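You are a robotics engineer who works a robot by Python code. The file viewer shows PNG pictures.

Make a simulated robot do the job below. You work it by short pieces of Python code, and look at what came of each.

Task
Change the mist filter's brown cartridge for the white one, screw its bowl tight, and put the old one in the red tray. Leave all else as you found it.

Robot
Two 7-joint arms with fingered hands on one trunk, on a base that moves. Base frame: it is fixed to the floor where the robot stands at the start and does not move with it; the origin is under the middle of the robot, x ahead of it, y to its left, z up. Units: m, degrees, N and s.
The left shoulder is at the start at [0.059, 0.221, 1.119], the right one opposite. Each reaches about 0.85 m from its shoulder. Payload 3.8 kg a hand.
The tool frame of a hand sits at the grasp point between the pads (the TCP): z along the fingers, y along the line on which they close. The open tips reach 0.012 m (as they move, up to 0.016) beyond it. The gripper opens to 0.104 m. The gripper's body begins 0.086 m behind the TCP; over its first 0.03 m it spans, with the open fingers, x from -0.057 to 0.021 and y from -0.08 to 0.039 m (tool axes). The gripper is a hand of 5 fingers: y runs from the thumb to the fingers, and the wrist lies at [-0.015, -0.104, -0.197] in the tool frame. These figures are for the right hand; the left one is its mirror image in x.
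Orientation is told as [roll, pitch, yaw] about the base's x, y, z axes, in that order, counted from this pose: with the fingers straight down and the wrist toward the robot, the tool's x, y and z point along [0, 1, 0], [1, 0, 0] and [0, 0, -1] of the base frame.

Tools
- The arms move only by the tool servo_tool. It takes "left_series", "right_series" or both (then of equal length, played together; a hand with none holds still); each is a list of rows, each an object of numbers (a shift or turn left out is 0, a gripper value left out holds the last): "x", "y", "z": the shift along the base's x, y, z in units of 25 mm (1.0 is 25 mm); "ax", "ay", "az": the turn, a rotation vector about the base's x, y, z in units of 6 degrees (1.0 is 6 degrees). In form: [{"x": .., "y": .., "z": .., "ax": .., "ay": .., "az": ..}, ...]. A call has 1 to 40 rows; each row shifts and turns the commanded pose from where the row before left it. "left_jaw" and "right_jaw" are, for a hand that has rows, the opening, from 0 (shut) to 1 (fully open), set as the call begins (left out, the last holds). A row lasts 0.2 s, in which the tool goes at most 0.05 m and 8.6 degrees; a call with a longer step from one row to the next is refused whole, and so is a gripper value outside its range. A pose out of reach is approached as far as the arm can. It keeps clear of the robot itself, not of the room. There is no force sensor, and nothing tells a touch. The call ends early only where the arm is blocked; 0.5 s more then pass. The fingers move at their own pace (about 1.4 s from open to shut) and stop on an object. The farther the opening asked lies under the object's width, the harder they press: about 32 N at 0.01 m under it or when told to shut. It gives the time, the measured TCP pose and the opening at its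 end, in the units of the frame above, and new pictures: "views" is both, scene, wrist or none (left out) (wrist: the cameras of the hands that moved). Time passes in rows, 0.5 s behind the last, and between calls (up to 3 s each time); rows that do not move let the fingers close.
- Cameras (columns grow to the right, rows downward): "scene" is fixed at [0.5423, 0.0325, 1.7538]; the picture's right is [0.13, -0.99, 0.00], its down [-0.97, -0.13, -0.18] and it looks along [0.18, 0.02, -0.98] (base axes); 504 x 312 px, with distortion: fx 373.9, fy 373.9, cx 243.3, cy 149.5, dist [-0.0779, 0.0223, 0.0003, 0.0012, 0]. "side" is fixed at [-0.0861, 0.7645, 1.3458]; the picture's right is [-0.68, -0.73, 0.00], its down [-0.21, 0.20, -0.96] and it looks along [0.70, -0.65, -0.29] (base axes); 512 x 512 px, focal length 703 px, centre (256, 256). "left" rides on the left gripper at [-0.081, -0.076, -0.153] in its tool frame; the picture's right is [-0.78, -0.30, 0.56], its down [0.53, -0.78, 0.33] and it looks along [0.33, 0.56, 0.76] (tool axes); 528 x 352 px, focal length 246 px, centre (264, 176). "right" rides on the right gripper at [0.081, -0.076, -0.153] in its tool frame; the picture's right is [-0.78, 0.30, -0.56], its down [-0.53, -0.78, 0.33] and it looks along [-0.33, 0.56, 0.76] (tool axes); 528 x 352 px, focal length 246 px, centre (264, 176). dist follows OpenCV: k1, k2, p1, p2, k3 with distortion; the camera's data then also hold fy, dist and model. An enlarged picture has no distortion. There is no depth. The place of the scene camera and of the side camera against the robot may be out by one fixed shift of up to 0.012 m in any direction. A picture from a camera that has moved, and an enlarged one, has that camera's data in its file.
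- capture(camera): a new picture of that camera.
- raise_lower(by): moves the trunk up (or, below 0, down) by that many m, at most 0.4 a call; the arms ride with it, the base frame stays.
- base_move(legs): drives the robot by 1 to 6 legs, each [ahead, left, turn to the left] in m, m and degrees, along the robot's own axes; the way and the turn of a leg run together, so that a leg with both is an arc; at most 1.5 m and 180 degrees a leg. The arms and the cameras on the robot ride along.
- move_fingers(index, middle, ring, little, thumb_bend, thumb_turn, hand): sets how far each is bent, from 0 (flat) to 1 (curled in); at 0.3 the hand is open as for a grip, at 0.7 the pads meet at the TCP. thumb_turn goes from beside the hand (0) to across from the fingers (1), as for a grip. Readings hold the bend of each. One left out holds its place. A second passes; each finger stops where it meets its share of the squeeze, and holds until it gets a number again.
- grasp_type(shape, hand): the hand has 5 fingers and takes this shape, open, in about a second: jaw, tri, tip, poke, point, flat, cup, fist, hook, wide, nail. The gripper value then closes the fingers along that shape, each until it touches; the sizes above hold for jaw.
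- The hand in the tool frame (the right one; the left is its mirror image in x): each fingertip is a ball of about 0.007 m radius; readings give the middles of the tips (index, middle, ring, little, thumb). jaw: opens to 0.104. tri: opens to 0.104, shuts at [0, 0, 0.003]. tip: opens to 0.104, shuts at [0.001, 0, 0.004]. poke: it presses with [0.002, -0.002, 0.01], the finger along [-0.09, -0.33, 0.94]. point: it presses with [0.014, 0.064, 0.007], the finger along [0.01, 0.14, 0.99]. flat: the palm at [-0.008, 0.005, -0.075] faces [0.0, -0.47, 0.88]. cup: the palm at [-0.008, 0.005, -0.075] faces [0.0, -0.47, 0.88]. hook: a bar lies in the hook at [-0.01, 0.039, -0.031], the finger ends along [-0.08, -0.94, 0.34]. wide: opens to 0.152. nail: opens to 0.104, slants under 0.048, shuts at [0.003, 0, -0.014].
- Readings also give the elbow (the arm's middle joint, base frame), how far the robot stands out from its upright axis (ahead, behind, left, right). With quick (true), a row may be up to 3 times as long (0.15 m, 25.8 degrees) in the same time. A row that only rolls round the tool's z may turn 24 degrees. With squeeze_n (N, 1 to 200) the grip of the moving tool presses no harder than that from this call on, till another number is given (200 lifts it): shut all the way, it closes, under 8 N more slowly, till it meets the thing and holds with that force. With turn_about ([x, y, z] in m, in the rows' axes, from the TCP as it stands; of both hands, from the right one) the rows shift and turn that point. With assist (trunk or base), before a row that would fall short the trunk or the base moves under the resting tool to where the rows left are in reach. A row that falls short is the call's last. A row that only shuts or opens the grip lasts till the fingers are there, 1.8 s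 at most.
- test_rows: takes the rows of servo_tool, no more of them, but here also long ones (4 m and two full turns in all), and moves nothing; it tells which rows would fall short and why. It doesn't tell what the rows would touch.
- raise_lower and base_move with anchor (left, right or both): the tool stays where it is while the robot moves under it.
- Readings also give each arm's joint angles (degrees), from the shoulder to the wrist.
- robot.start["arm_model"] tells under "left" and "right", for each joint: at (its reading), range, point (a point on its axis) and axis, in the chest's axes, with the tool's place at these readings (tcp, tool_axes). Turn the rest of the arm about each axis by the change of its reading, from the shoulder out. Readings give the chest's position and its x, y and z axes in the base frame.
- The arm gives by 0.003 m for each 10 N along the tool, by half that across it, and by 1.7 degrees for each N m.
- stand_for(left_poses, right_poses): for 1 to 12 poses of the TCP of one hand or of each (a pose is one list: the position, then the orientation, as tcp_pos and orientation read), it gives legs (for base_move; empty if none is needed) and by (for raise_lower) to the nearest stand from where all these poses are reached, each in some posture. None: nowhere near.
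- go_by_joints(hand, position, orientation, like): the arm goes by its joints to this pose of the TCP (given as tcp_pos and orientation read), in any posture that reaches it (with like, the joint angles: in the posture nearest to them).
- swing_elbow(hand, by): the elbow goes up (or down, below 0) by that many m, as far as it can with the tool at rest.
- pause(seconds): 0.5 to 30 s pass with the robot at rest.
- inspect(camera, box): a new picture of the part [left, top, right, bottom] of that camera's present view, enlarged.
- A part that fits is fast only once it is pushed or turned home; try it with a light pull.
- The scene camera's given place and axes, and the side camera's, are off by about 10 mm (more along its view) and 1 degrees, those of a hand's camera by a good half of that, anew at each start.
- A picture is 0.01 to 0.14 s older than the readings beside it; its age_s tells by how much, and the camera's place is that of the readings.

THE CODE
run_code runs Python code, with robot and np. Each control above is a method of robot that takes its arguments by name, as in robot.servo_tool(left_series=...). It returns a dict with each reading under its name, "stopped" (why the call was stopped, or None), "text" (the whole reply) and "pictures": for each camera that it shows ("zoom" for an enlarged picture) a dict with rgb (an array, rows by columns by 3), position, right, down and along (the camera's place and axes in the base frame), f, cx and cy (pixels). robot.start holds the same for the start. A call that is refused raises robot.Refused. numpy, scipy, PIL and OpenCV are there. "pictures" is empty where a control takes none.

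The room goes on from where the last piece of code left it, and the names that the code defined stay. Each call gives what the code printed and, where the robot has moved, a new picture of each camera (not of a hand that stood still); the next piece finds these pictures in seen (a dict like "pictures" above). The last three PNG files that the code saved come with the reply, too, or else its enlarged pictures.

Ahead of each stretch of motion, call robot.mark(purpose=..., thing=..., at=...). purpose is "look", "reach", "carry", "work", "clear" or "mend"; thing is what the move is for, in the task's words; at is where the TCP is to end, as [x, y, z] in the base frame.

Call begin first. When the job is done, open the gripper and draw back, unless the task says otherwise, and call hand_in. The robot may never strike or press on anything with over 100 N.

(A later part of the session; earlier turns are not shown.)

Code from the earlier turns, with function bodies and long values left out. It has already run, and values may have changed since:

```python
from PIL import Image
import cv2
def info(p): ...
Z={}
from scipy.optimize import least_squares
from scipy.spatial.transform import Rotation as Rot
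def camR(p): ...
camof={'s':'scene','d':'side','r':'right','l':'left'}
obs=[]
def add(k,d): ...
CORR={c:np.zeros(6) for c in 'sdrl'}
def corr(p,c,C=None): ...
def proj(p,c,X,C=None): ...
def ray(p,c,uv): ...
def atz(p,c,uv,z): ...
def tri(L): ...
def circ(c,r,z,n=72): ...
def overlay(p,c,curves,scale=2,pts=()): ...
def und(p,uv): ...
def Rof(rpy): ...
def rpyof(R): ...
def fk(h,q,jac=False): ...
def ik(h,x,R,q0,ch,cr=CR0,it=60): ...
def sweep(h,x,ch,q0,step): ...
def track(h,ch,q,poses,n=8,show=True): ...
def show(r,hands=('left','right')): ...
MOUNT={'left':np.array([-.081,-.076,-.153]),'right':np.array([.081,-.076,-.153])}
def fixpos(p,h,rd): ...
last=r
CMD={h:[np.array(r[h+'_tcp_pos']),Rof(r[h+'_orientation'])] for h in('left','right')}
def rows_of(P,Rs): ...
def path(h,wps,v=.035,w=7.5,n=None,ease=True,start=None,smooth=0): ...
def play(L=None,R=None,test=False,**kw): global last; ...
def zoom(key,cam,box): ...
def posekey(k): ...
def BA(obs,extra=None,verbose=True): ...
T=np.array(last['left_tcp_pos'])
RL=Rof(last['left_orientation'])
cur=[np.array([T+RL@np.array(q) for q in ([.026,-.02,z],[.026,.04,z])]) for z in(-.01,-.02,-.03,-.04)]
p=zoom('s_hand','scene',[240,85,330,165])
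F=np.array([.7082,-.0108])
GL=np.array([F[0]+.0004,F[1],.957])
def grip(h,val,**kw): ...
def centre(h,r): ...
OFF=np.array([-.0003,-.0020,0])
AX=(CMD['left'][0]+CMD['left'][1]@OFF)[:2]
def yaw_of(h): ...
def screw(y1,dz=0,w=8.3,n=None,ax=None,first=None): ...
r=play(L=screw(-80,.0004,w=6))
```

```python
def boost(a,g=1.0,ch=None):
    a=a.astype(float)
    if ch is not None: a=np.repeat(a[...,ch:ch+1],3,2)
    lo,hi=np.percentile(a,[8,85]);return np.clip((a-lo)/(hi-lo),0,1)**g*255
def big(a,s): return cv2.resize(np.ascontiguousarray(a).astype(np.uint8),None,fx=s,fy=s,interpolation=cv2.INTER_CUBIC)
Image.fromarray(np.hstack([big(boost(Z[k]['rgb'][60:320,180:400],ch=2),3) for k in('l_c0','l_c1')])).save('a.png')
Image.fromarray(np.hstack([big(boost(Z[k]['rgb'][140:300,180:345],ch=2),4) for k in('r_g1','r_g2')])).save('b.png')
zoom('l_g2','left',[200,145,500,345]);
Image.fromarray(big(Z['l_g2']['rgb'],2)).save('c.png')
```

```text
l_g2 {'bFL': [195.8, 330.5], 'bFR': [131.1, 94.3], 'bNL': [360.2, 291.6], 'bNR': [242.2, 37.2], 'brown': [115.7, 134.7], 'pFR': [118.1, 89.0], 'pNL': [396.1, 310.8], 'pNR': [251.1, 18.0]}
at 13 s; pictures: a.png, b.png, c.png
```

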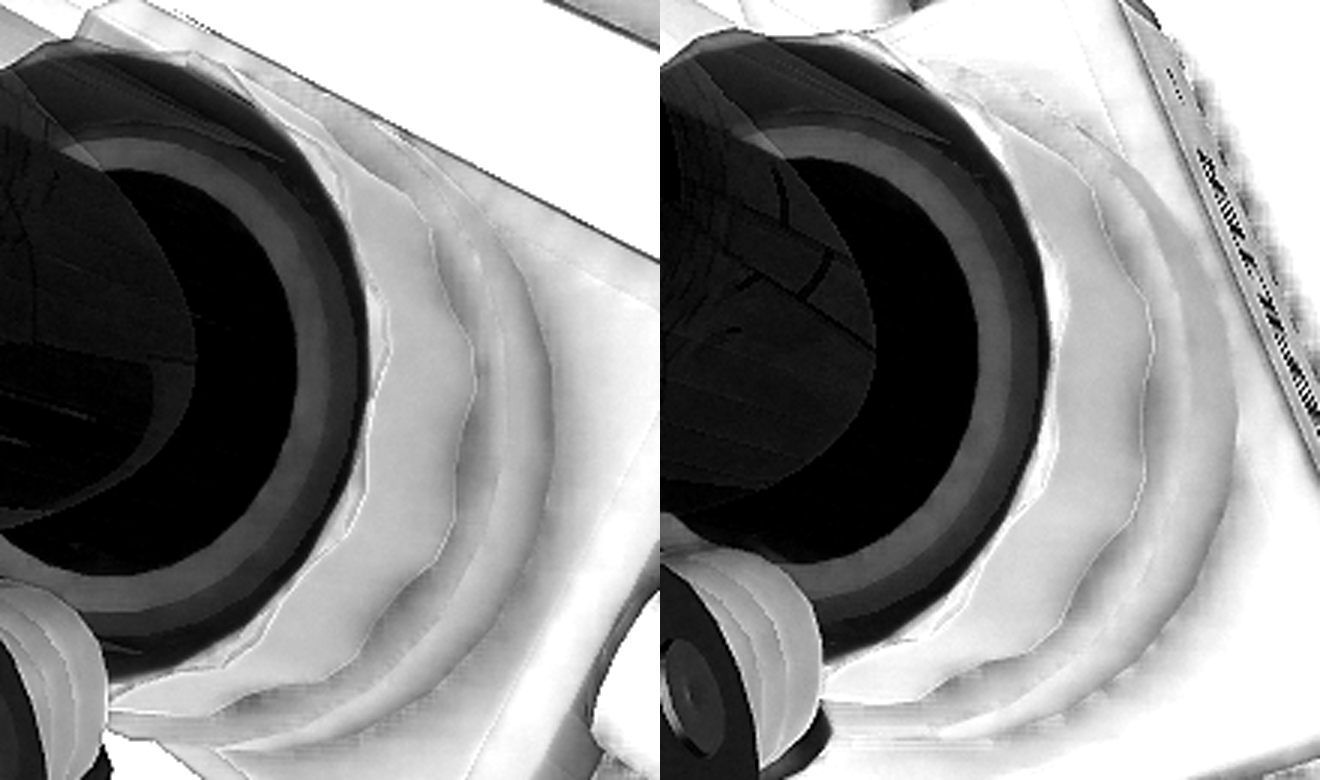

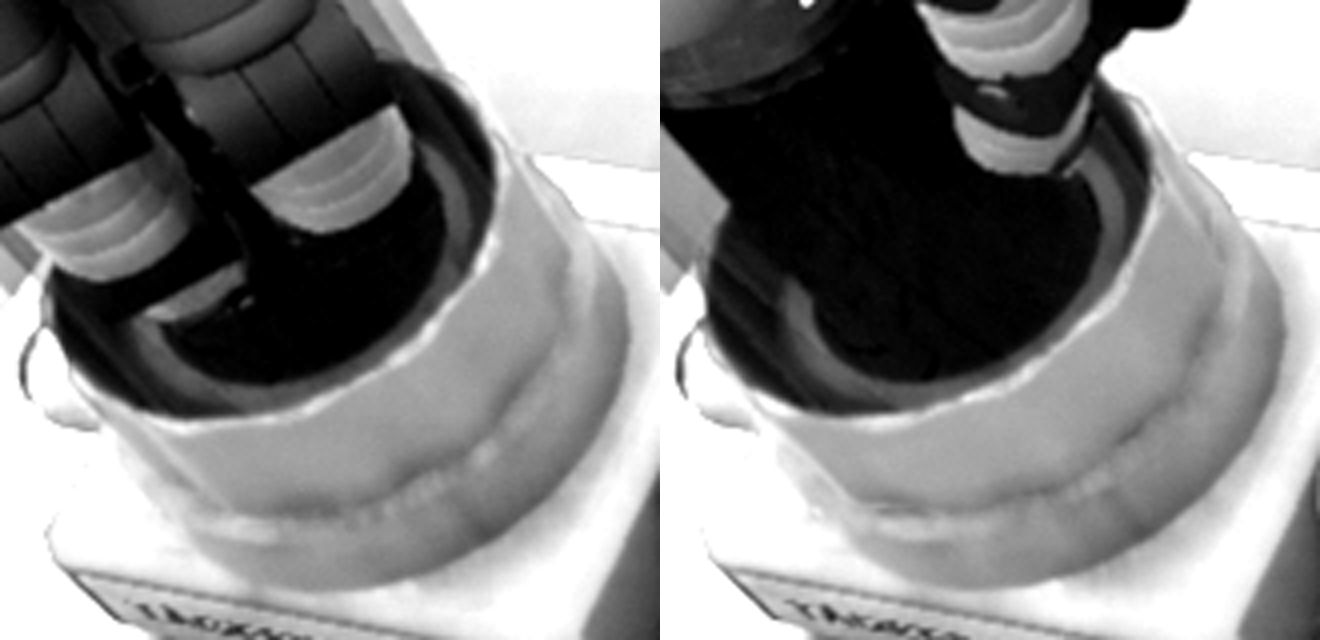

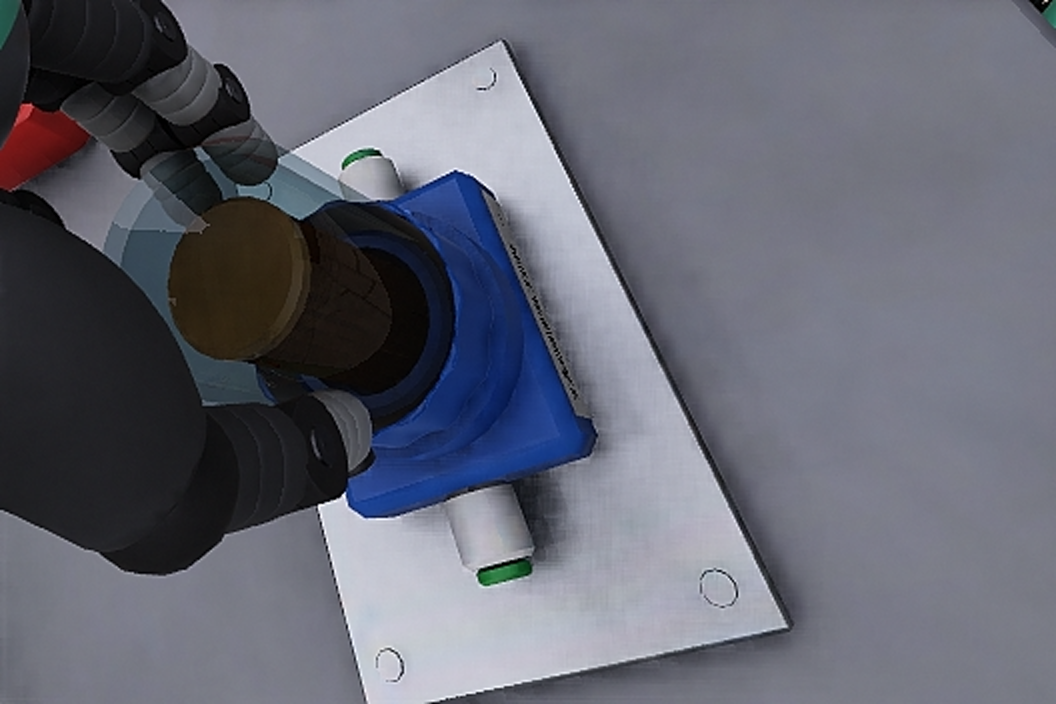

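```python
add('l_g1',dict(bNL=(445,199),bNR=(241,100),bFL=(370,345.5),pNL=(476,192),pNR=(238,85),brown=(198,168)))
add('l_g2',dict(bFL=(195,332),bFR=(130.5,96),bNL=(359.5,294),bNR=(242.5,39),pNL=(395,313.5),pNR=(251.5,20),brown=(116,138.5)))
X=BA(obs)
def pnp(k,d):
    c=k[0]
    s=least_squares(lambda v:np.concatenate([(proj(Z[k],c,X[n],CORR[c]+v)-uv)/.5 for n,uv in d.items()]+[v[:3]/.003,v[3:]/.003]),np.zeros(6),x_scale=.01)
    return s.x
def truetool(k,v):
    h=camof[k[0]];p=Z[k];o,R=corr(p,k[0],CORR[k[0]]+v);o0,R0_=corr(p,k[0])
    dR=R@R0_.T;return o,o0,dR
for k in('l_f3','l_g1','l_g2'):
    d={n:uv for kk,n,uv in obs if kk==k};v=pnp(k,d);o,R=corr(Z[k],'l',CORR['l']+v)
    # filter axis in the camera frame, then in the tool frame
    Rct=np.array([[-0.78,-0.30,0.56],[0.53,-0.78,0.33],[0.33,0.56,0.76]]).T
    Rct=np.array([[-0.776,-0.2971,0.5564],[0.5356,-0.7761,0.3326],[0.333,0.5562,0.7614]]).T
    q=(np.r_[X['brown'][:2],.955]-o)@R
    q=MOUNT['left']+Rct@(CORR['l'][:3]+Rot.from_rotvec(CORR['l'][3:]).apply(q))
    print(k,np.round(v*1000,1),'axis in tool frame',q)
```

```text
rms 0.43076898686779885
s [ 0.0001  0.0087 -0.0105 -0.0109  0.0164  0.0173]
d [-0.006   0.0079 -0.0036  0.0052  0.0012  0.0095]
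r [ 0.0032 -0.0017  0.0061  0.0006  0.0037 -0.0035]
l [-0.0037 -0.0014  0.0038  0.0012 -0.0079 -0.0027]
[[-0.3 -0.2 -0.3  0.5 -0.5  0.2]
 [ 0.3  0.5  0.5 -0.3  0.2 -0. ]
 [ 0.1 -0.6 -0.3 -0.1  0.1 -0.5]
 [ 0.2  0.4  0.  -0.1  0.   0. ]
 [-0.3 -0.2  0.2 -0.1 -0.1  0.3]
 [ 0.5  0.  -0.2 -0.2  0.   0.4]
 [-0.3  0.3  0.3 -0.1  0.  -0.3]
 [-0.1 -0.3  0.2  0.4  0.  -0.1]]
bFL [0.7468 0.067  0.8535] [0.8 0.7 1.8]
bFR [ 0.7584 -0.0809  0.8545] [1.  0.8 1.8]
bNL [0.6588 0.06   0.8539] [0.6 0.6 1.7]
bNR [ 0.6705 -0.0879  0.8539] [0.8 0.7 1.7]
blue [ 0.695  -0.2128  0.9361] [1.1 1.1 1.7]
brown [ 0.7082 -0.0102  0.9674] [0.8 0.7 1.6]
hFL [ 0.7156 -0.3531  0.8624] [1.4 1.6 1.8]
hFR [ 0.7168 -0.3719  0.8624] [1.5 1.7 1.8]
hNL [ 0.6971 -0.3541  0.8624] [1.4 1.6 1.8]
hNR [ 0.6986 -0.3731  0.8624] [1.4 1.7 1.8]
kFL [ 0.7211 -0.1707  0.8624] [1.  1.  1.8]
kFR [ 0.7397 -0.4011  0.8623] [1.6 1.8 1.8]
kNR [ 0.6801 -0.405   0.8624] [1.5 1.8 1.8]
pFL [0.7563 0.0782 0.8518] [0.9 0.8 1.7]
pFR [ 0.7699 -0.0906  0.8518] [1.  0.9 1.7]
pNL [0.6476 0.0694 0.8518] [0.6 0.6 1.7]
pNR [ 0.6614 -0.0994  0.8518] [0.8 0.7 1.7]
white [ 0.7011 -0.2882  0.9356] [1.2 1.4 1.7]
plate centre [ 0.7088 -0.0106  0.8518]
l_f3 [ 0.2  0.7 -0.   0.7 -0.2 -0.2] axis in tool frame [ 0.0021 -0.0009  0.0614]
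l_g1 [-0.3 -0.5  0.2 -1.1 -0.   1.1] axis in tool frame [-0.0003 -0.0013  0.0025]
l_g2 [-0.2 -0.8 -0.2 -1.3  0.8 -1.6] axis in tool frame [-0.0022 -0.0014  0.0026]
at 13 s; pictures: none, as the robot has not moved
```

```python
AX=np.array([.7084,-.0099]);OFF=np.array([-.0008,-.0015,0])
L=screw(80,.002)
t=play(L=L,test=True)['text'];print(t)
robot.mark(purpose='work',thing="mist filter's bowl",at=L[0][-1].tolist())
if t.startswith('every'):
    r=play(L=L)
    print(r['left_fingertips'],centre('left',r))
    zoom('l_c2','left',[255,180,375,290]);zoom('r_g3','right',[80,120,230,240]);zoom('d_g3','side',[235,260,325,350])
```

```text
every row is in reach
left fingertips at the last pose, as now bent (base frame): [[0.721, 0.019, 0.957], [0.704, 0.021, 0.957], [0.682, -0.008, 1.027], [0.67, -0.006, 1.032], [0.707, -0.042, 0.958]]
left t 17.3 [0.7092, -0.0079, 0.9603] [-0.2, -0.2, 80.0] w 0.0391 off mm [1.3 0.4 0.9] deg [ 0.2 -0.2 -0. ] q [ 115.    5. -102.   78.   87. -115.  147.]
[[-0.0093, 0.0286, 0.0038], [0.0089, 0.0283, 0.0038], [0.0248, -0.0045, -0.066], [0.0373, -0.0054, -0.0706], [-0.0001, -0.0338, 0.0027]] (array([-0.0007, -0.002 ]), np.float64(0.0317951357821495), array([ 0.7095, -0.01  ,  0.9603]))
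l_c2 {'bNL': [99.4, 136.0], 'brown': [103.2, 148.5], 'pNL': [73.3, 135.7]}
r_g3 {'bFL': [222.7, 178.9], 'bFR': [442.9, 213.9], 'bNL': [141.8, 305.1], 'brown': [197.9, 134.0], 'pFL': [217.8, 165.2], 'pFR': [466.4, 204.3], 'pNL': [117.2, 320.4]}
d_g3 {'bFR': [288.6, 360.4], 'bNR': [507.4, 433.3], 'brown': [241.4, 111.1], 'pFR': [284.5, 350.7]}
at 17 s; pictures: scene, left, side, 048_zoom.png, 049_zoom.png, 050_zoom.png
```

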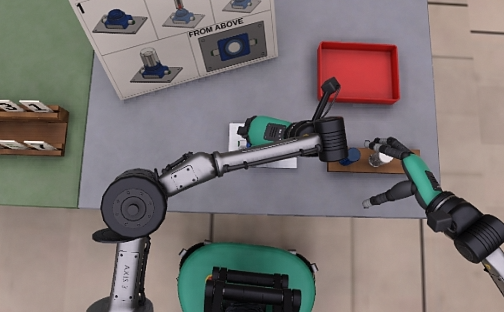

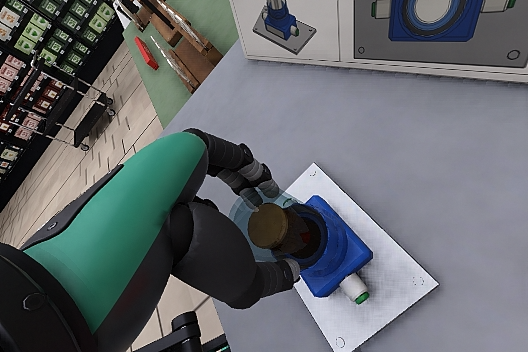

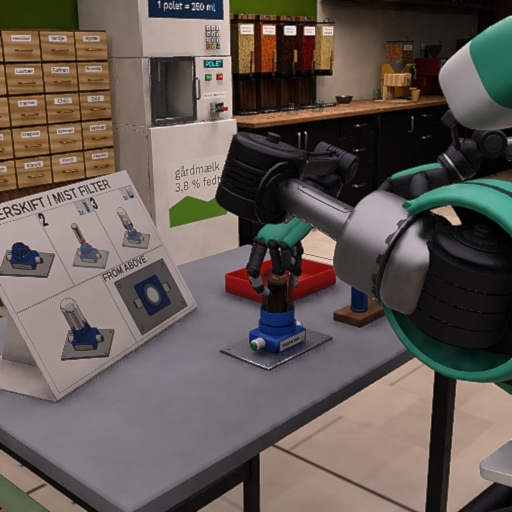

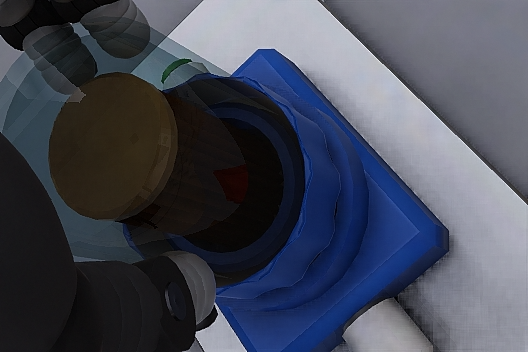

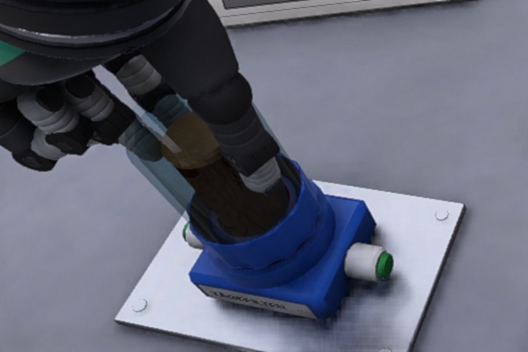

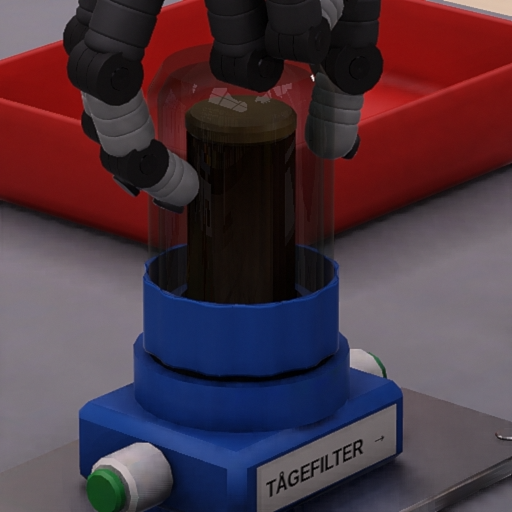

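```python
def shift(h,d,**kw): return path(h,[(CMD[h][0]+np.array(d),CMD[h][1])],**kw)
def collar(k):
    a=Z[k]['rgb'].astype(float);b=a[...,2]-a[...,0]
    col=b[270:340,215:265].mean(1);i=np.argmax(np.diff(col));d=np.diff(col)[i-2:i+3];return 270.5+i+(d*np.arange(-2,3)).sum()/d.sum()
print('collar top row',collar('d_g3'))
robot.mark(purpose='work',thing="mist filter's bowl",at=(CMD['left'][0]+[0,0,.003]).tolist())
r=play(L=shift('left',[0,0,.003],n=2));print(r['left_fingertips'])
zoom('d_g4','side',[235,260,325,350]);print(collar('d_g4'))
```

```text
collar top row 303.612917960899
left t 18.0 [0.7091, -0.0079, 0.9607] [0.0, -0.1, 79.9] w 0.0391 off mm [ 1.2  0.4 -1.7] deg [ 0.1 -0.  -0.1] q [ 116.    5. -104.   78.   89. -113.  147.]
[[-0.0093, 0.0286, 0.0038], [0.0101, 0.028, 0.0044], [0.0248, -0.0045, -0.066], [0.0373, -0.0054, -0.0706], [-0.0011, -0.0339, 0.0026]]
d_g4 {'bFR': [288.6, 360.4], 'bNR': [507.4, 433.3], 'brown': [241.4, 111.1], 'pFR': [284.5, 350.7]}
303.456314383823
at 18 s; pictures: scene, side, 053_zoom.png
```

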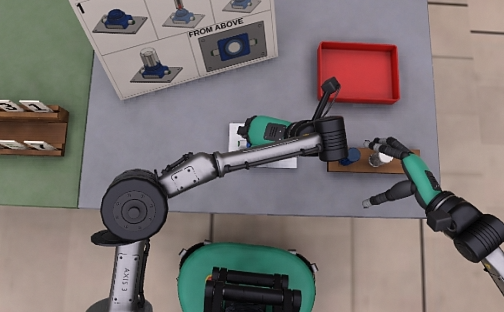

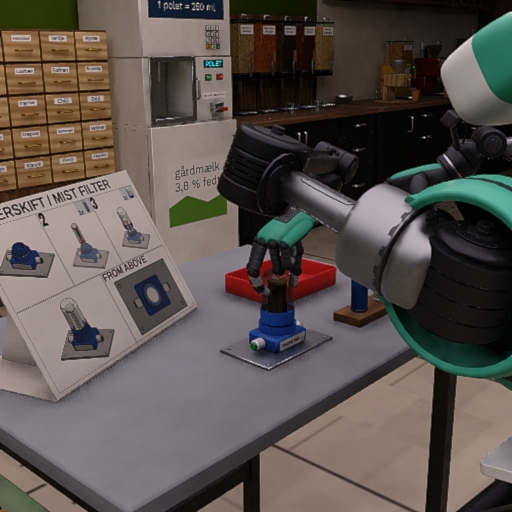

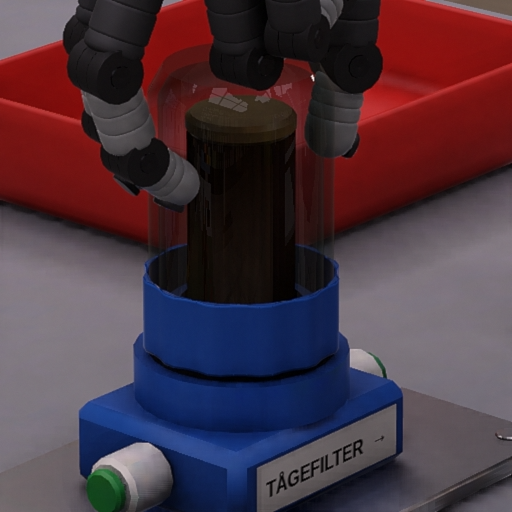

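```python
def rewind(y1,z1,w=21):
    y0=yaw_of('left');p0=CMD['left'][0];sg=np.sign(y1-y0);m=int(np.ceil((abs(y1-y0)-16)/w))
    ys=[y0,y0]+list(np.linspace(y0+8*sg,y1-8*sg,m+1))+[y1]
    Rs=[Rof([0,0,y]) for y in ys];Rs[0]=Rs[1]=CMD['left'][1]
    pm=np.r_[AX,z1];P=[p0,p0]+[pm]*(m+1)+[pm-Rs[-1]@OFF]
    return P,Rs
L=rewind(-120,.959)
robot.mark(purpose='reach',thing="mist filter's bowl",at=L[0][-1].tolist())
t=play(L=L,test=True)['text'];print(t)
assert t.startswith('every')
r=play(L=L,left_jaw=.7)
assert not r['stopped']
r=grip('left',0);print(r['left_fingertips'],centre('left',r))
L=screw(80,.0042)
t=play(L=L,test=True)['text'];print(t)
assert t.startswith('every')
robot.mark(purpose='work',thing="mist filter's bowl",at=L[0][-1].tolist())
r=play(L=L);print(r['left_fingertips'],centre('left',r))
zoom('d_g5','side',[235,260,325,350]);print(collar('d_g5'))
```

```text
every row is in reach
left fingertips at the last pose, as now bent (base frame): [[0.686, -0.032, 0.956], [0.703, -0.041, 0.956], [0.732, -0.02, 1.026], [0.743, -0.026, 1.031], [0.724, 0.019, 0.957]]
left t 22.7 [0.708, -0.0107, 0.9593] [-0.1, 0.1, -120.1] w 0.072 off mm [-0.3  0.9  0.3] deg [ 0.1  0.  -0.1] q [103.  25. -88.  71. 127. -84. -74.]
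left t 24.9 [0.7076, -0.0111, 0.959] [-0.1, 0.3, -120.0] w 0.0398 off mm [-0.7  0.5  0. ] deg [ 0.3 -0.1  0. ] q [103.  25. -88.  72. 126. -84. -74.]
[[-0.0106, 0.028, 0.0041], [0.008, 0.0296, 0.0049], [0.0255, -0.0068, -0.0625], [0.0358, -0.0074, -0.0689], [-0.0013, -0.0344, 0.0029]] (array([ 0.0014, -0.0021]), np.float64(0.03239861653694035), array([ 0.7098, -0.01  ,  0.959 ]))
every row is in reach
left fingertips at the last pose, as now bent (base frame): [[0.723, 0.018, 0.961], [0.705, 0.022, 0.961], [0.682, -0.011, 1.028], [0.671, -0.009, 1.034], [0.703, -0.042, 0.962]]
left t 30.4 [0.7095, -0.0094, 0.9624] [0.0, 0.2, 79.9] w 0.0391 off mm [ 1.6 -1.1 -0.8] deg [-0.2  0.  -0.1] q [ 121.    3. -110.   77.   95. -109.  146.]
[[-0.0089, 0.0295, 0.0039], [0.008, 0.0296, 0.0049], [0.025, -0.0043, -0.066], [0.0371, -0.0053, -0.071], [-0.0013, -0.0337, 0.0022]] (array([-0.0003, -0.0015]), np.float64(0.032197886370065015), array([ 0.7095, -0.0109,  0.9624]))
d_g5 {'bFR': [288.6, 360.4], 'bNR': [507.4, 433.3], 'brown': [241.4, 111.1], 'pFR': [284.5, 350.7]}
298.2864789849326
at 30 s; pictures: scene, side, 060_zoom.png
```

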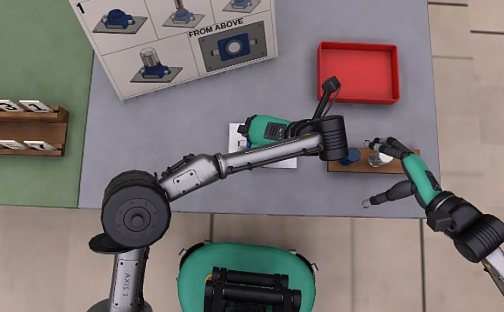

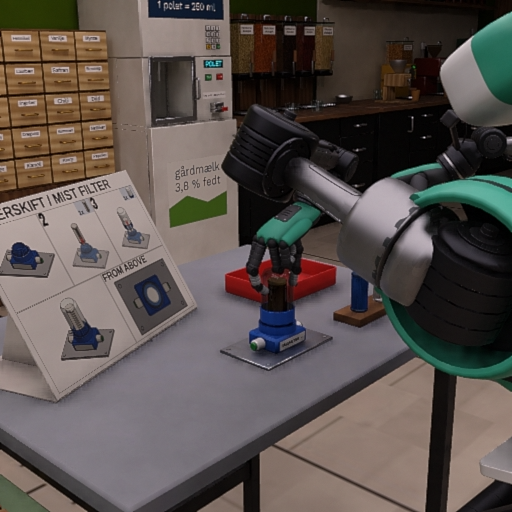

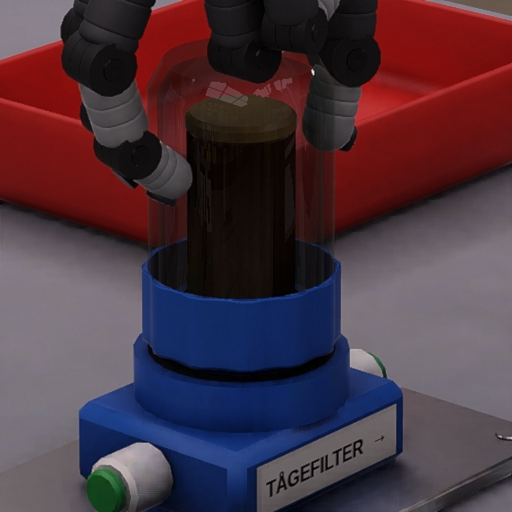

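```python
def stroke(z,y0=-120,y1=80,dz=.0042):
    L=rewind(y0,z)
    robot.mark(purpose='reach',thing="mist filter's bowl",at=L[0][-1].tolist())
    t=play(L=L,test=True)['text'];assert t.startswith('every'),t
    r=play(L=L,left_jaw=.7);assert not r['stopped']
    r=grip('left',0);print(r['left_fingertips'],centre('left',r))
    L=screw(y1,dz)
    t=play(L=L,test=True)['text'];assert t.startswith('every'),t
    robot.mark(purpose='work',thing="mist filter's bowl",at=L[0][-1].tolist())
    r=play(L=L);print(r['left_fingertips'],centre('left',r));return r
r=stroke(.9607)
zoom('d_g6','side',[235,260,325,350]);print(collar('d_g6'))
```

```text
left t 34.5 [0.7064, -0.0108, 0.9638] [0.1, -0.3, -120.0] w 0.0753 off mm [-1.9  0.8  3.1] deg [-0.3  0.1  0. ] q [102.  25. -86.  72. 126. -84. -74.]
left t 36.4 [0.7064, -0.0108, 0.9636] [0.1, -0.2, -119.9] w 0.0406 off mm [-1.9  0.8  2.9] deg [-0.2  0.   0.1] q [102.  25. -86.  72. 126. -84. -74.]
[[-0.0095, 0.0284, 0.0034], [0.0104, 0.0285, 0.0034], [0.0245, -0.0067, -0.0601], [0.0357, -0.0074, -0.0658], [0.0004, -0.0339, 0.003]] (array([ 0.0006, -0.0019]), np.float64(0.031969445406216886), array([ 0.7079, -0.0094,  0.9636]))
left t 42.0 [0.7076, -0.0083, 0.9656] [0.0, -0.1, 80.4] w 0.039 off mm [-0.3 -0.   0.7] deg [ 0.1 -0.   0.4] q [ 121.    3. -110.   77.   95. -109.  146.]
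[[-0.0083, 0.0284, 0.0038], [0.0091, 0.0284, 0.0033], [0.0249, -0.0039, -0.0653], [0.0368, -0.005, -0.0711], [0.0004, -0.0339, 0.003]] (array([ 0.0004, -0.0021]), np.float64(0.031757463884430175), array([ 0.7068, -0.0103,  0.9656]))
d_g6 {'bFR': [288.6, 360.4], 'bNR': [507.4, 433.3], 'brown': [241.4, 111.1], 'pFR': [284.5, 350.7]}
292.78267127230856
at 42 s; pictures: scene, left, side, 067_zoom.png
```

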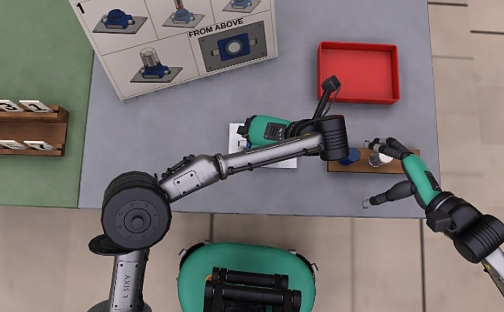

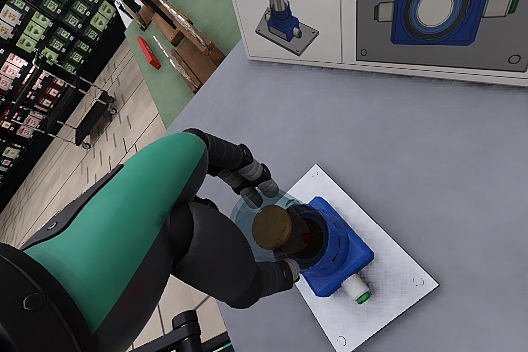

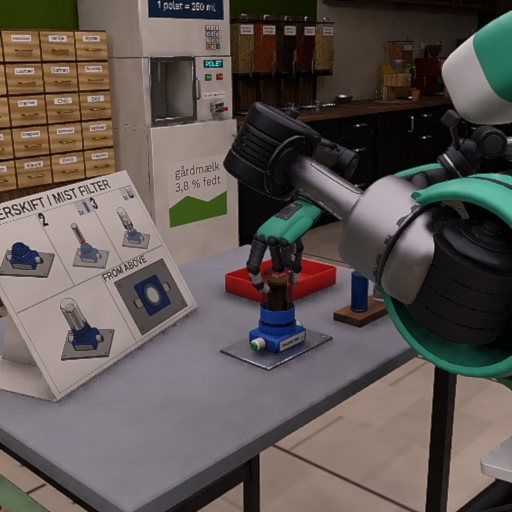

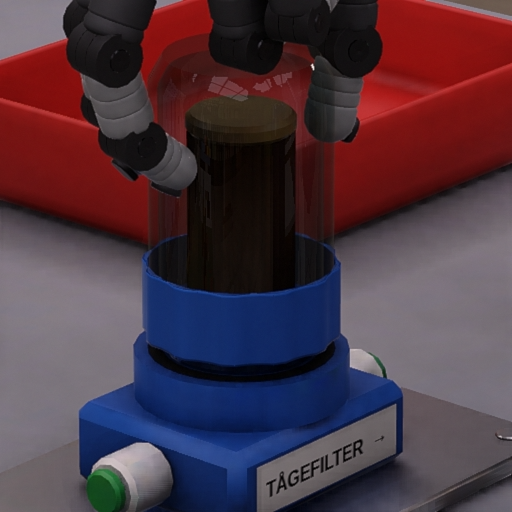

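```python
robot.mark(purpose='work',thing="mist filter's bowl",at=(CMD['left'][0]+[0,0,.003]).tolist())
r=play(L=shift('left',[0,0,.003],n=2));print(r['left_fingertips'])
zoom('d_g7','side',[235,260,325,350]);print(collar('d_g7'))
```

```text
left t 42.6 [0.7078, -0.0084, 0.9659] [0.1, -0.1, 80.4] w 0.0388 off mm [-0.1 -0.1 -2. ] deg [0.1 0.1 0.4] q [ 121.    3. -110.   77.   95. -110.  146.]
[[-0.0083, 0.0284, 0.0038], [0.0091, 0.0284, 0.0033], [0.0249, -0.0039, -0.0653], [0.0368, -0.005, -0.0711], [0.0004, -0.0339, 0.003]]
d_g7 {'bFR': [288.6, 360.4], 'bNR': [507.4, 433.3], 'brown': [241.4, 111.1], 'pFR': [284.5, 350.7]}
292.774716836245
at 43 s; pictures: scene, side, 070_zoom.png
```

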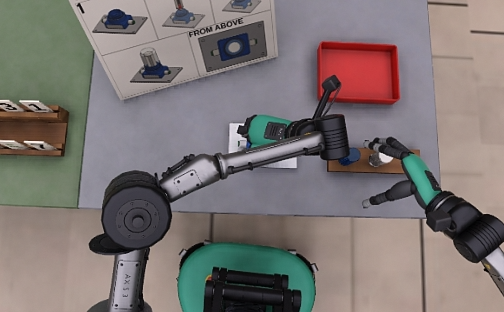

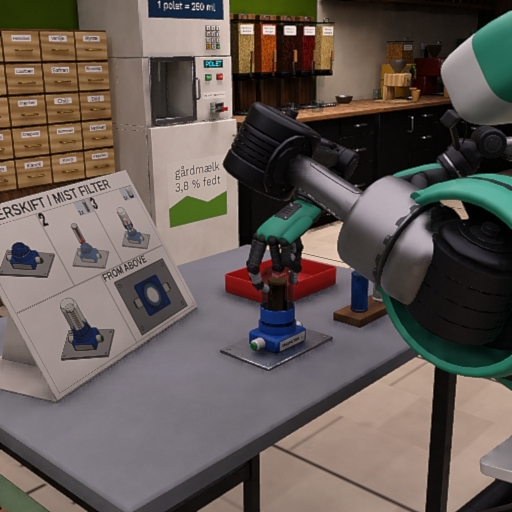

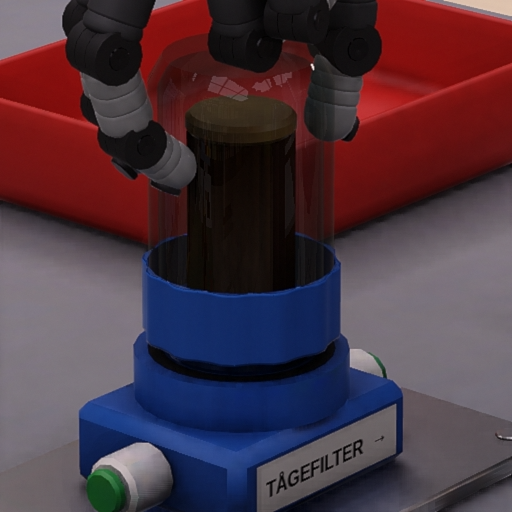

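```python
r=stroke(.9622,dz=.0055)
zoom('d_g8','side',[235,260,325,350]);print(collar('d_g8'))
```

```text
left t 46.7 [0.7071, -0.0121, 0.966] [0.1, -0.3, -120.3] w 0.0735 off mm [-1.2 -0.5  3.8] deg [-0.3  0.1 -0.3] q [102.  25. -86.  71. 126. -85. -74.]
left t 48.6 [0.7069, -0.0121, 0.9664] [0.0, -0.1, -120.1] w 0.0408 off mm [-1.4 -0.5  4.2] deg [-0.1  0.1 -0.1] q [102.  25. -86.  71. 126. -85. -74.]
[[-0.0083, 0.0278, 0.0045], [0.0092, 0.0271, 0.0039], [0.0243, -0.0067, -0.0601], [0.0355, -0.0085, -0.0662], [0.0007, -0.0348, 0.0034]] (array([-0.0008, -0.0031]), np.float64(0.03176959379895199), array([ 0.7078, -0.0091,  0.9664]))
left t 54.4 [0.7072, -0.0066, 0.9676] [-0.1, -0.2, 80.2] w 0.038 off mm [-0.7  1.7 -0.1] deg [ 0.2 -0.1  0.2] q [ 123.    3. -111.   77.   97. -109.  146.]
[[-0.0095, 0.028, 0.0042], [0.01, 0.0268, 0.0041], [0.025, -0.0042, -0.0663], [0.0375, -0.0055, -0.0707], [0.0009, -0.0347, 0.0031]] (array([-0.0016, -0.0029]), np.float64(0.03189468014327426), array([ 0.7083, -0.0097,  0.9676]))
d_g8 {'bFR': [288.6, 360.4], 'bNR': [507.4, 433.3], 'brown': [241.4, 111.1], 'pFR': [284.5, 350.7]}
287.13880652335064
at 54 s; pictures: scene, side, 077_zoom.png
```

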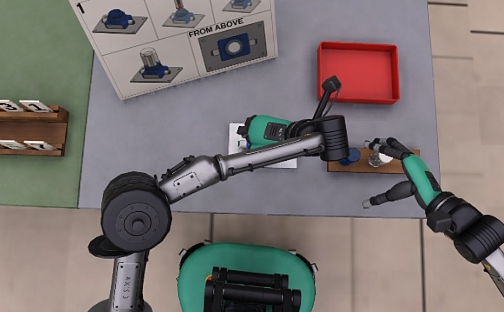

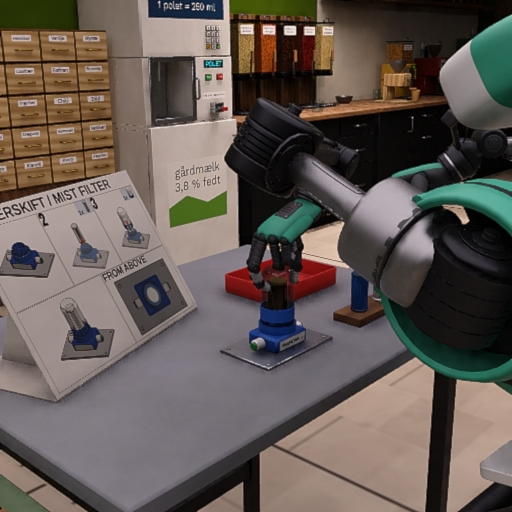

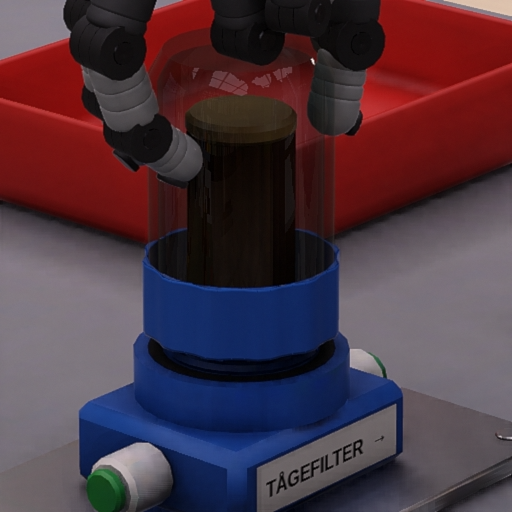

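```python
r=stroke(.962,dz=.005)
zoom('d_g9','side',[235,260,325,350])
def collar(k,a0=230,a1=340):
    a=Z[k]['rgb'].astype(float);b=a[...,2]-a[...,0]
    col=b[a0:a1,215:265].mean(1);i=np.argmax(np.diff(col));d=np.diff(col)[i-2:i+3];return a0+.5+i+(d*np.arange(-2,3)).sum()/d.sum()
print(collar('d_g9'))
```

```text
left t 59.1 [0.7072, -0.0121, 0.9642] [0.1, -0.3, -119.9] w 0.0727 off mm [-1.1 -0.5  2.2] deg [-0.3  0.1  0.1] q [102.  25. -86.  72. 126. -84. -74.]
left t 60.6 [0.7072, -0.0126, 0.964] [0.1, -0.3, -119.9] w 0.0524 off mm [-1.1 -1.   2. ] deg [-0.3  0.1  0.1] q [102.  25. -86.  72. 126. -84. -74.]
[[-0.0076, 0.0307, 0.0036], [0.0086, 0.031, 0.0045], [0.0252, -0.0062, -0.0548], [0.0361, -0.0092, -0.0621], [0.0002, -0.0375, 0.0034]] (array([ 0.0011, -0.0028]), np.float64(0.03466404161907825), array([ 0.7096, -0.0107,  0.964 ]))
left t 66.2 [0.7098, -0.0083, 0.9667] [-0.2, -0.4, 80.2] w 0.0385 off mm [ 1.9 -0.  -0.3] deg [ 0.4 -0.3  0.2] q [ 123.    3. -111.   77.   97. -109.  146.]
[[-0.0097, 0.0281, 0.0038], [0.0095, 0.029, 0.0043], [0.0248, -0.0035, -0.0665], [0.0359, -0.0041, -0.0712], [-0.0011, -0.0345, 0.0035]] (array([ 0.0013, -0.0023]), np.float64(0.0323192134351124), array([ 0.7081, -0.0103,  0.9667]))
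d_g9 {'bFR': [288.6, 360.4], 'bNR': [507.4, 433.3], 'brown': [241.4, 111.1], 'pFR': [284.5, 350.7]}
281.99671687910393
at 66 s; pictures: scene, side, 084_zoom.png
```

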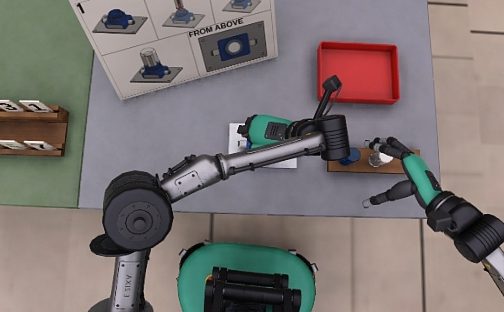

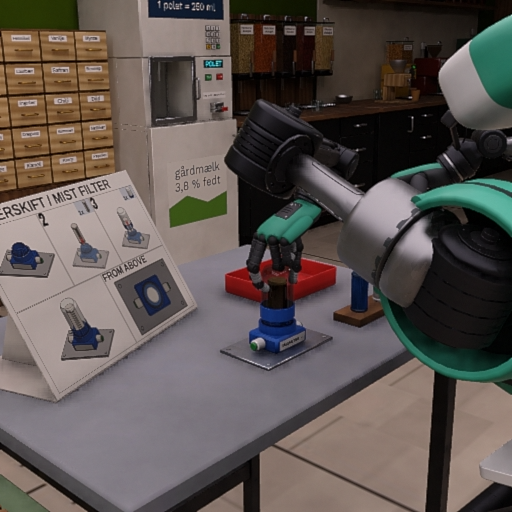

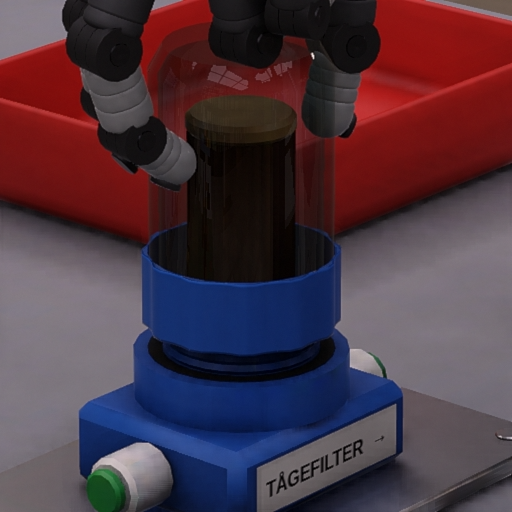

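```python
def grip(h,val,extra=0,**kw):
    P=[CMD[h][0]]*(2+extra);Rs=[CMD[h][1]]*(2+extra)
    return play(**{'L' if h=='left' else 'R':(P,Rs)},**{h+'_jaw':val},**kw)
r=stroke(.9637,dz=.005)
zoom('d_g10','side',[235,260,325,350]);print(collar('d_g10'))
```

```text
left t 70.2 [0.7084, -0.0125, 0.9652] [-0.1, -0.1, -119.8] w 0.0711 off mm [ 0.1 -0.9  1.5] deg [-0.   0.1  0.2] q [102.  25. -86.  71. 126. -84. -74.]
left t 71.5 [0.7086, -0.0123, 0.9653] [0.0, 0.0, -119.7] w 0.0493 off mm [ 0.3 -0.7  1.6] deg [0.  0.  0.3] q [102.  25. -86.  71. 126. -84. -74.]
[[-0.0099, 0.0309, 0.0035], [0.0082, 0.0311, 0.0043], [0.024, -0.0066, -0.0578], [0.0356, -0.0077, -0.0622], [-0.0005, -0.0333, 0.0028]] (array([-0.0005, -0.0005]), np.float64(0.03278789849429112), array([ 0.7084, -0.0116,  0.9653]))
left t 77.2 [0.7088, -0.0089, 0.9683] [0.1, -0.1, 80.1] w 0.0392 off mm [ 0.9 -0.6 -0.4] deg [0.1 0.1 0.1] q [ 124.    3. -111.   77.   98. -109.  146.]
[[-0.0093, 0.0294, 0.0031], [0.0104, 0.0301, 0.0041], [0.0249, -0.0041, -0.0661], [0.038, -0.0051, -0.0703], [0.0012, -0.0326, 0.0032]] (array([ 0.0016, -0.0006]), np.float64(0.03196478769108199), array([ 0.7071, -0.0092,  0.9683]))
d_g10 {'bFR': [288.6, 360.4], 'bNR': [507.4, 433.3], 'brown': [241.4, 111.1], 'pFR': [284.5, 350.7]}
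276.63039346131916
at 77 s; pictures: scene, side, 091_zoom.png
```

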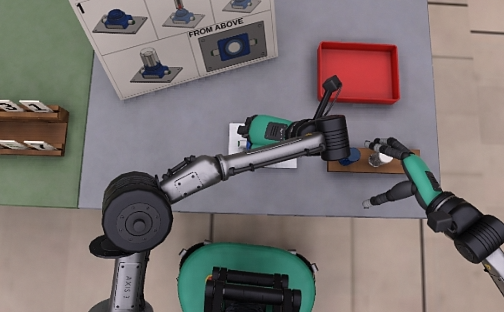

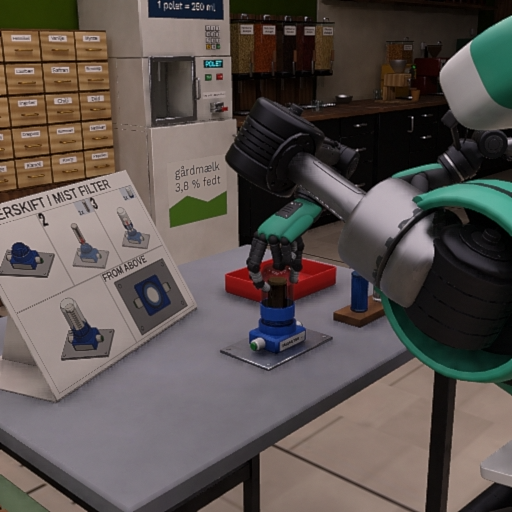

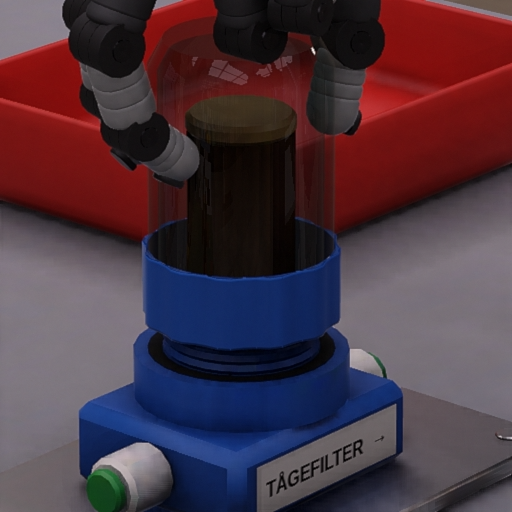

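```python
F=X['brown'][:2].copy()
zoom('r_g10','right',[110,150,200,230])
cur=[circ(F,.018,.910),circ(F,.022,.910),circ(F,.029,.917),circ(F,.031,.894)]
Image.fromarray(overlay(Z['l_c0'],'l',cur)).save('a.png')
Image.fromarray(overlay(Z['r_f2'],'r',cur)).save('b.png')
Image.fromarray(overlay(Z['r_g10'],'r',cur[:2]+[circ(F,.029,.927),circ(F,.031,.894)])).save('c.png')
```

```text
r_g10 {'bFL': [202.2, 136.1], 'bNL': [80.8, 325.3], 'brown': [164.5, 67.7], 'pFL': [194.9, 115.7], 'pNL': [43.9, 348.3]}
at 77 s; pictures: a.png, b.png, c.png
```

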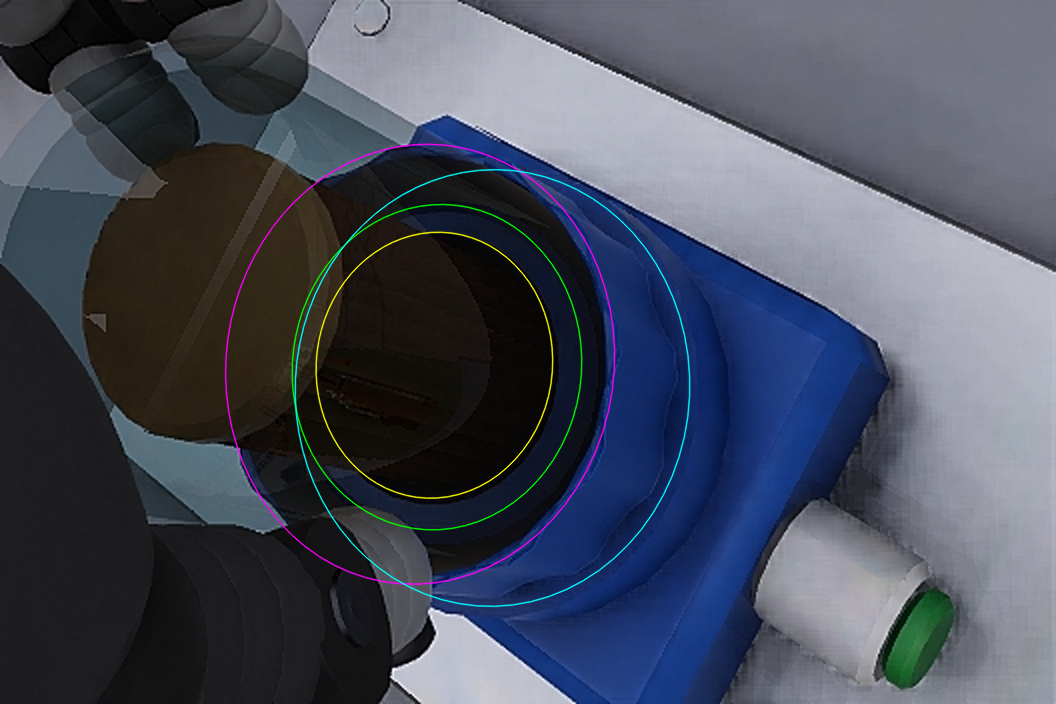

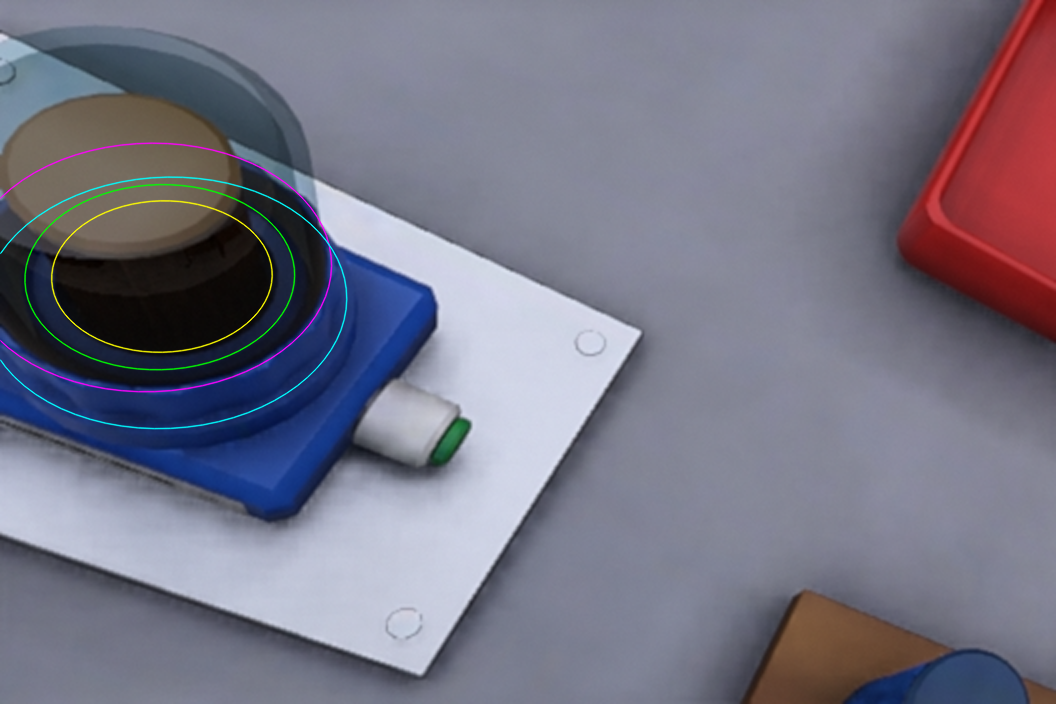

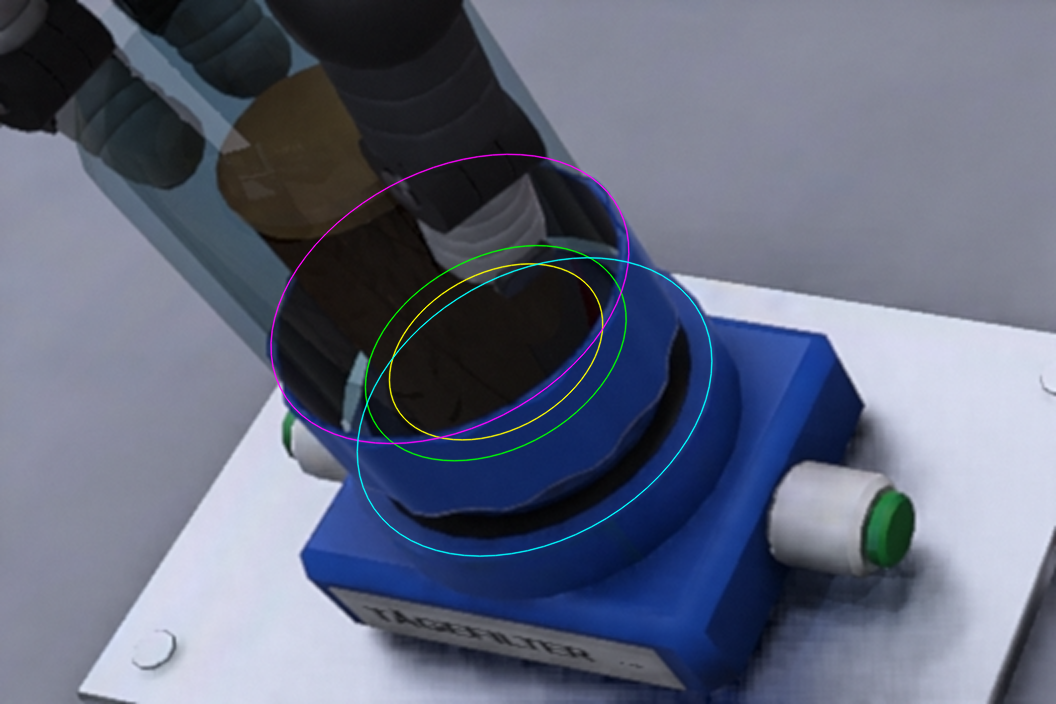

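```python
r=stroke(.9654,dz=.0055)
zoom('d_g11','side',[235,260,325,350]);print(collar('d_g11'))
```

```text
left t 81.2 [0.7089, -0.012, 0.9677] [-0.2, -0.1, -119.9] w 0.0735 off mm [ 0.6 -0.4  2.3] deg [0.  0.2 0.1] q [102.  25. -86.  71. 126. -85. -74.]
left t 82.7 [0.7077, -0.0127, 0.967] [-0.1, -0.1, -119.9] w 0.0508 off mm [-0.6 -1.1  1.6] deg [-0.   0.1  0.1] q [102.  25. -86.  71. 126. -85. -74.]
[[-0.0087, 0.0297, 0.0051], [0.0084, 0.0297, 0.0038], [0.0252, -0.0073, -0.0542], [0.0363, -0.0078, -0.0623], [-0.0001, -0.0383, 0.0036]] (array([-0.0002, -0.0038]), np.float64(0.03453753619252537), array([ 0.7094, -0.0094,  0.967 ]))
left t 88.4 [0.7083, -0.007, 0.9743] [0.3, -0.2, 80.2] w 0.0387 off mm [0.4 1.3 3.4] deg [0.2 0.3 0.2] q [ 122.    3. -110.   76.   96. -110.  145.]
[[-0.0093, 0.0284, 0.0036], [0.0091, 0.0268, 0.0037], [0.0248, -0.004, -0.0659], [0.0374, -0.006, -0.071], [0.0011, -0.0348, 0.0027]] (array([-0.0028, -0.003 ]), np.float64(0.03205381061843495), array([ 0.7105, -0.0104,  0.9743]))
d_g11 {'bFR': [288.6, 360.4], 'bNR': [507.4, 433.3], 'brown': [241.4, 111.1], 'pFR': [284.5, 350.7]}
254.3478220574606
at 88 s; pictures: scene, left, side, 099_zoom.png
```

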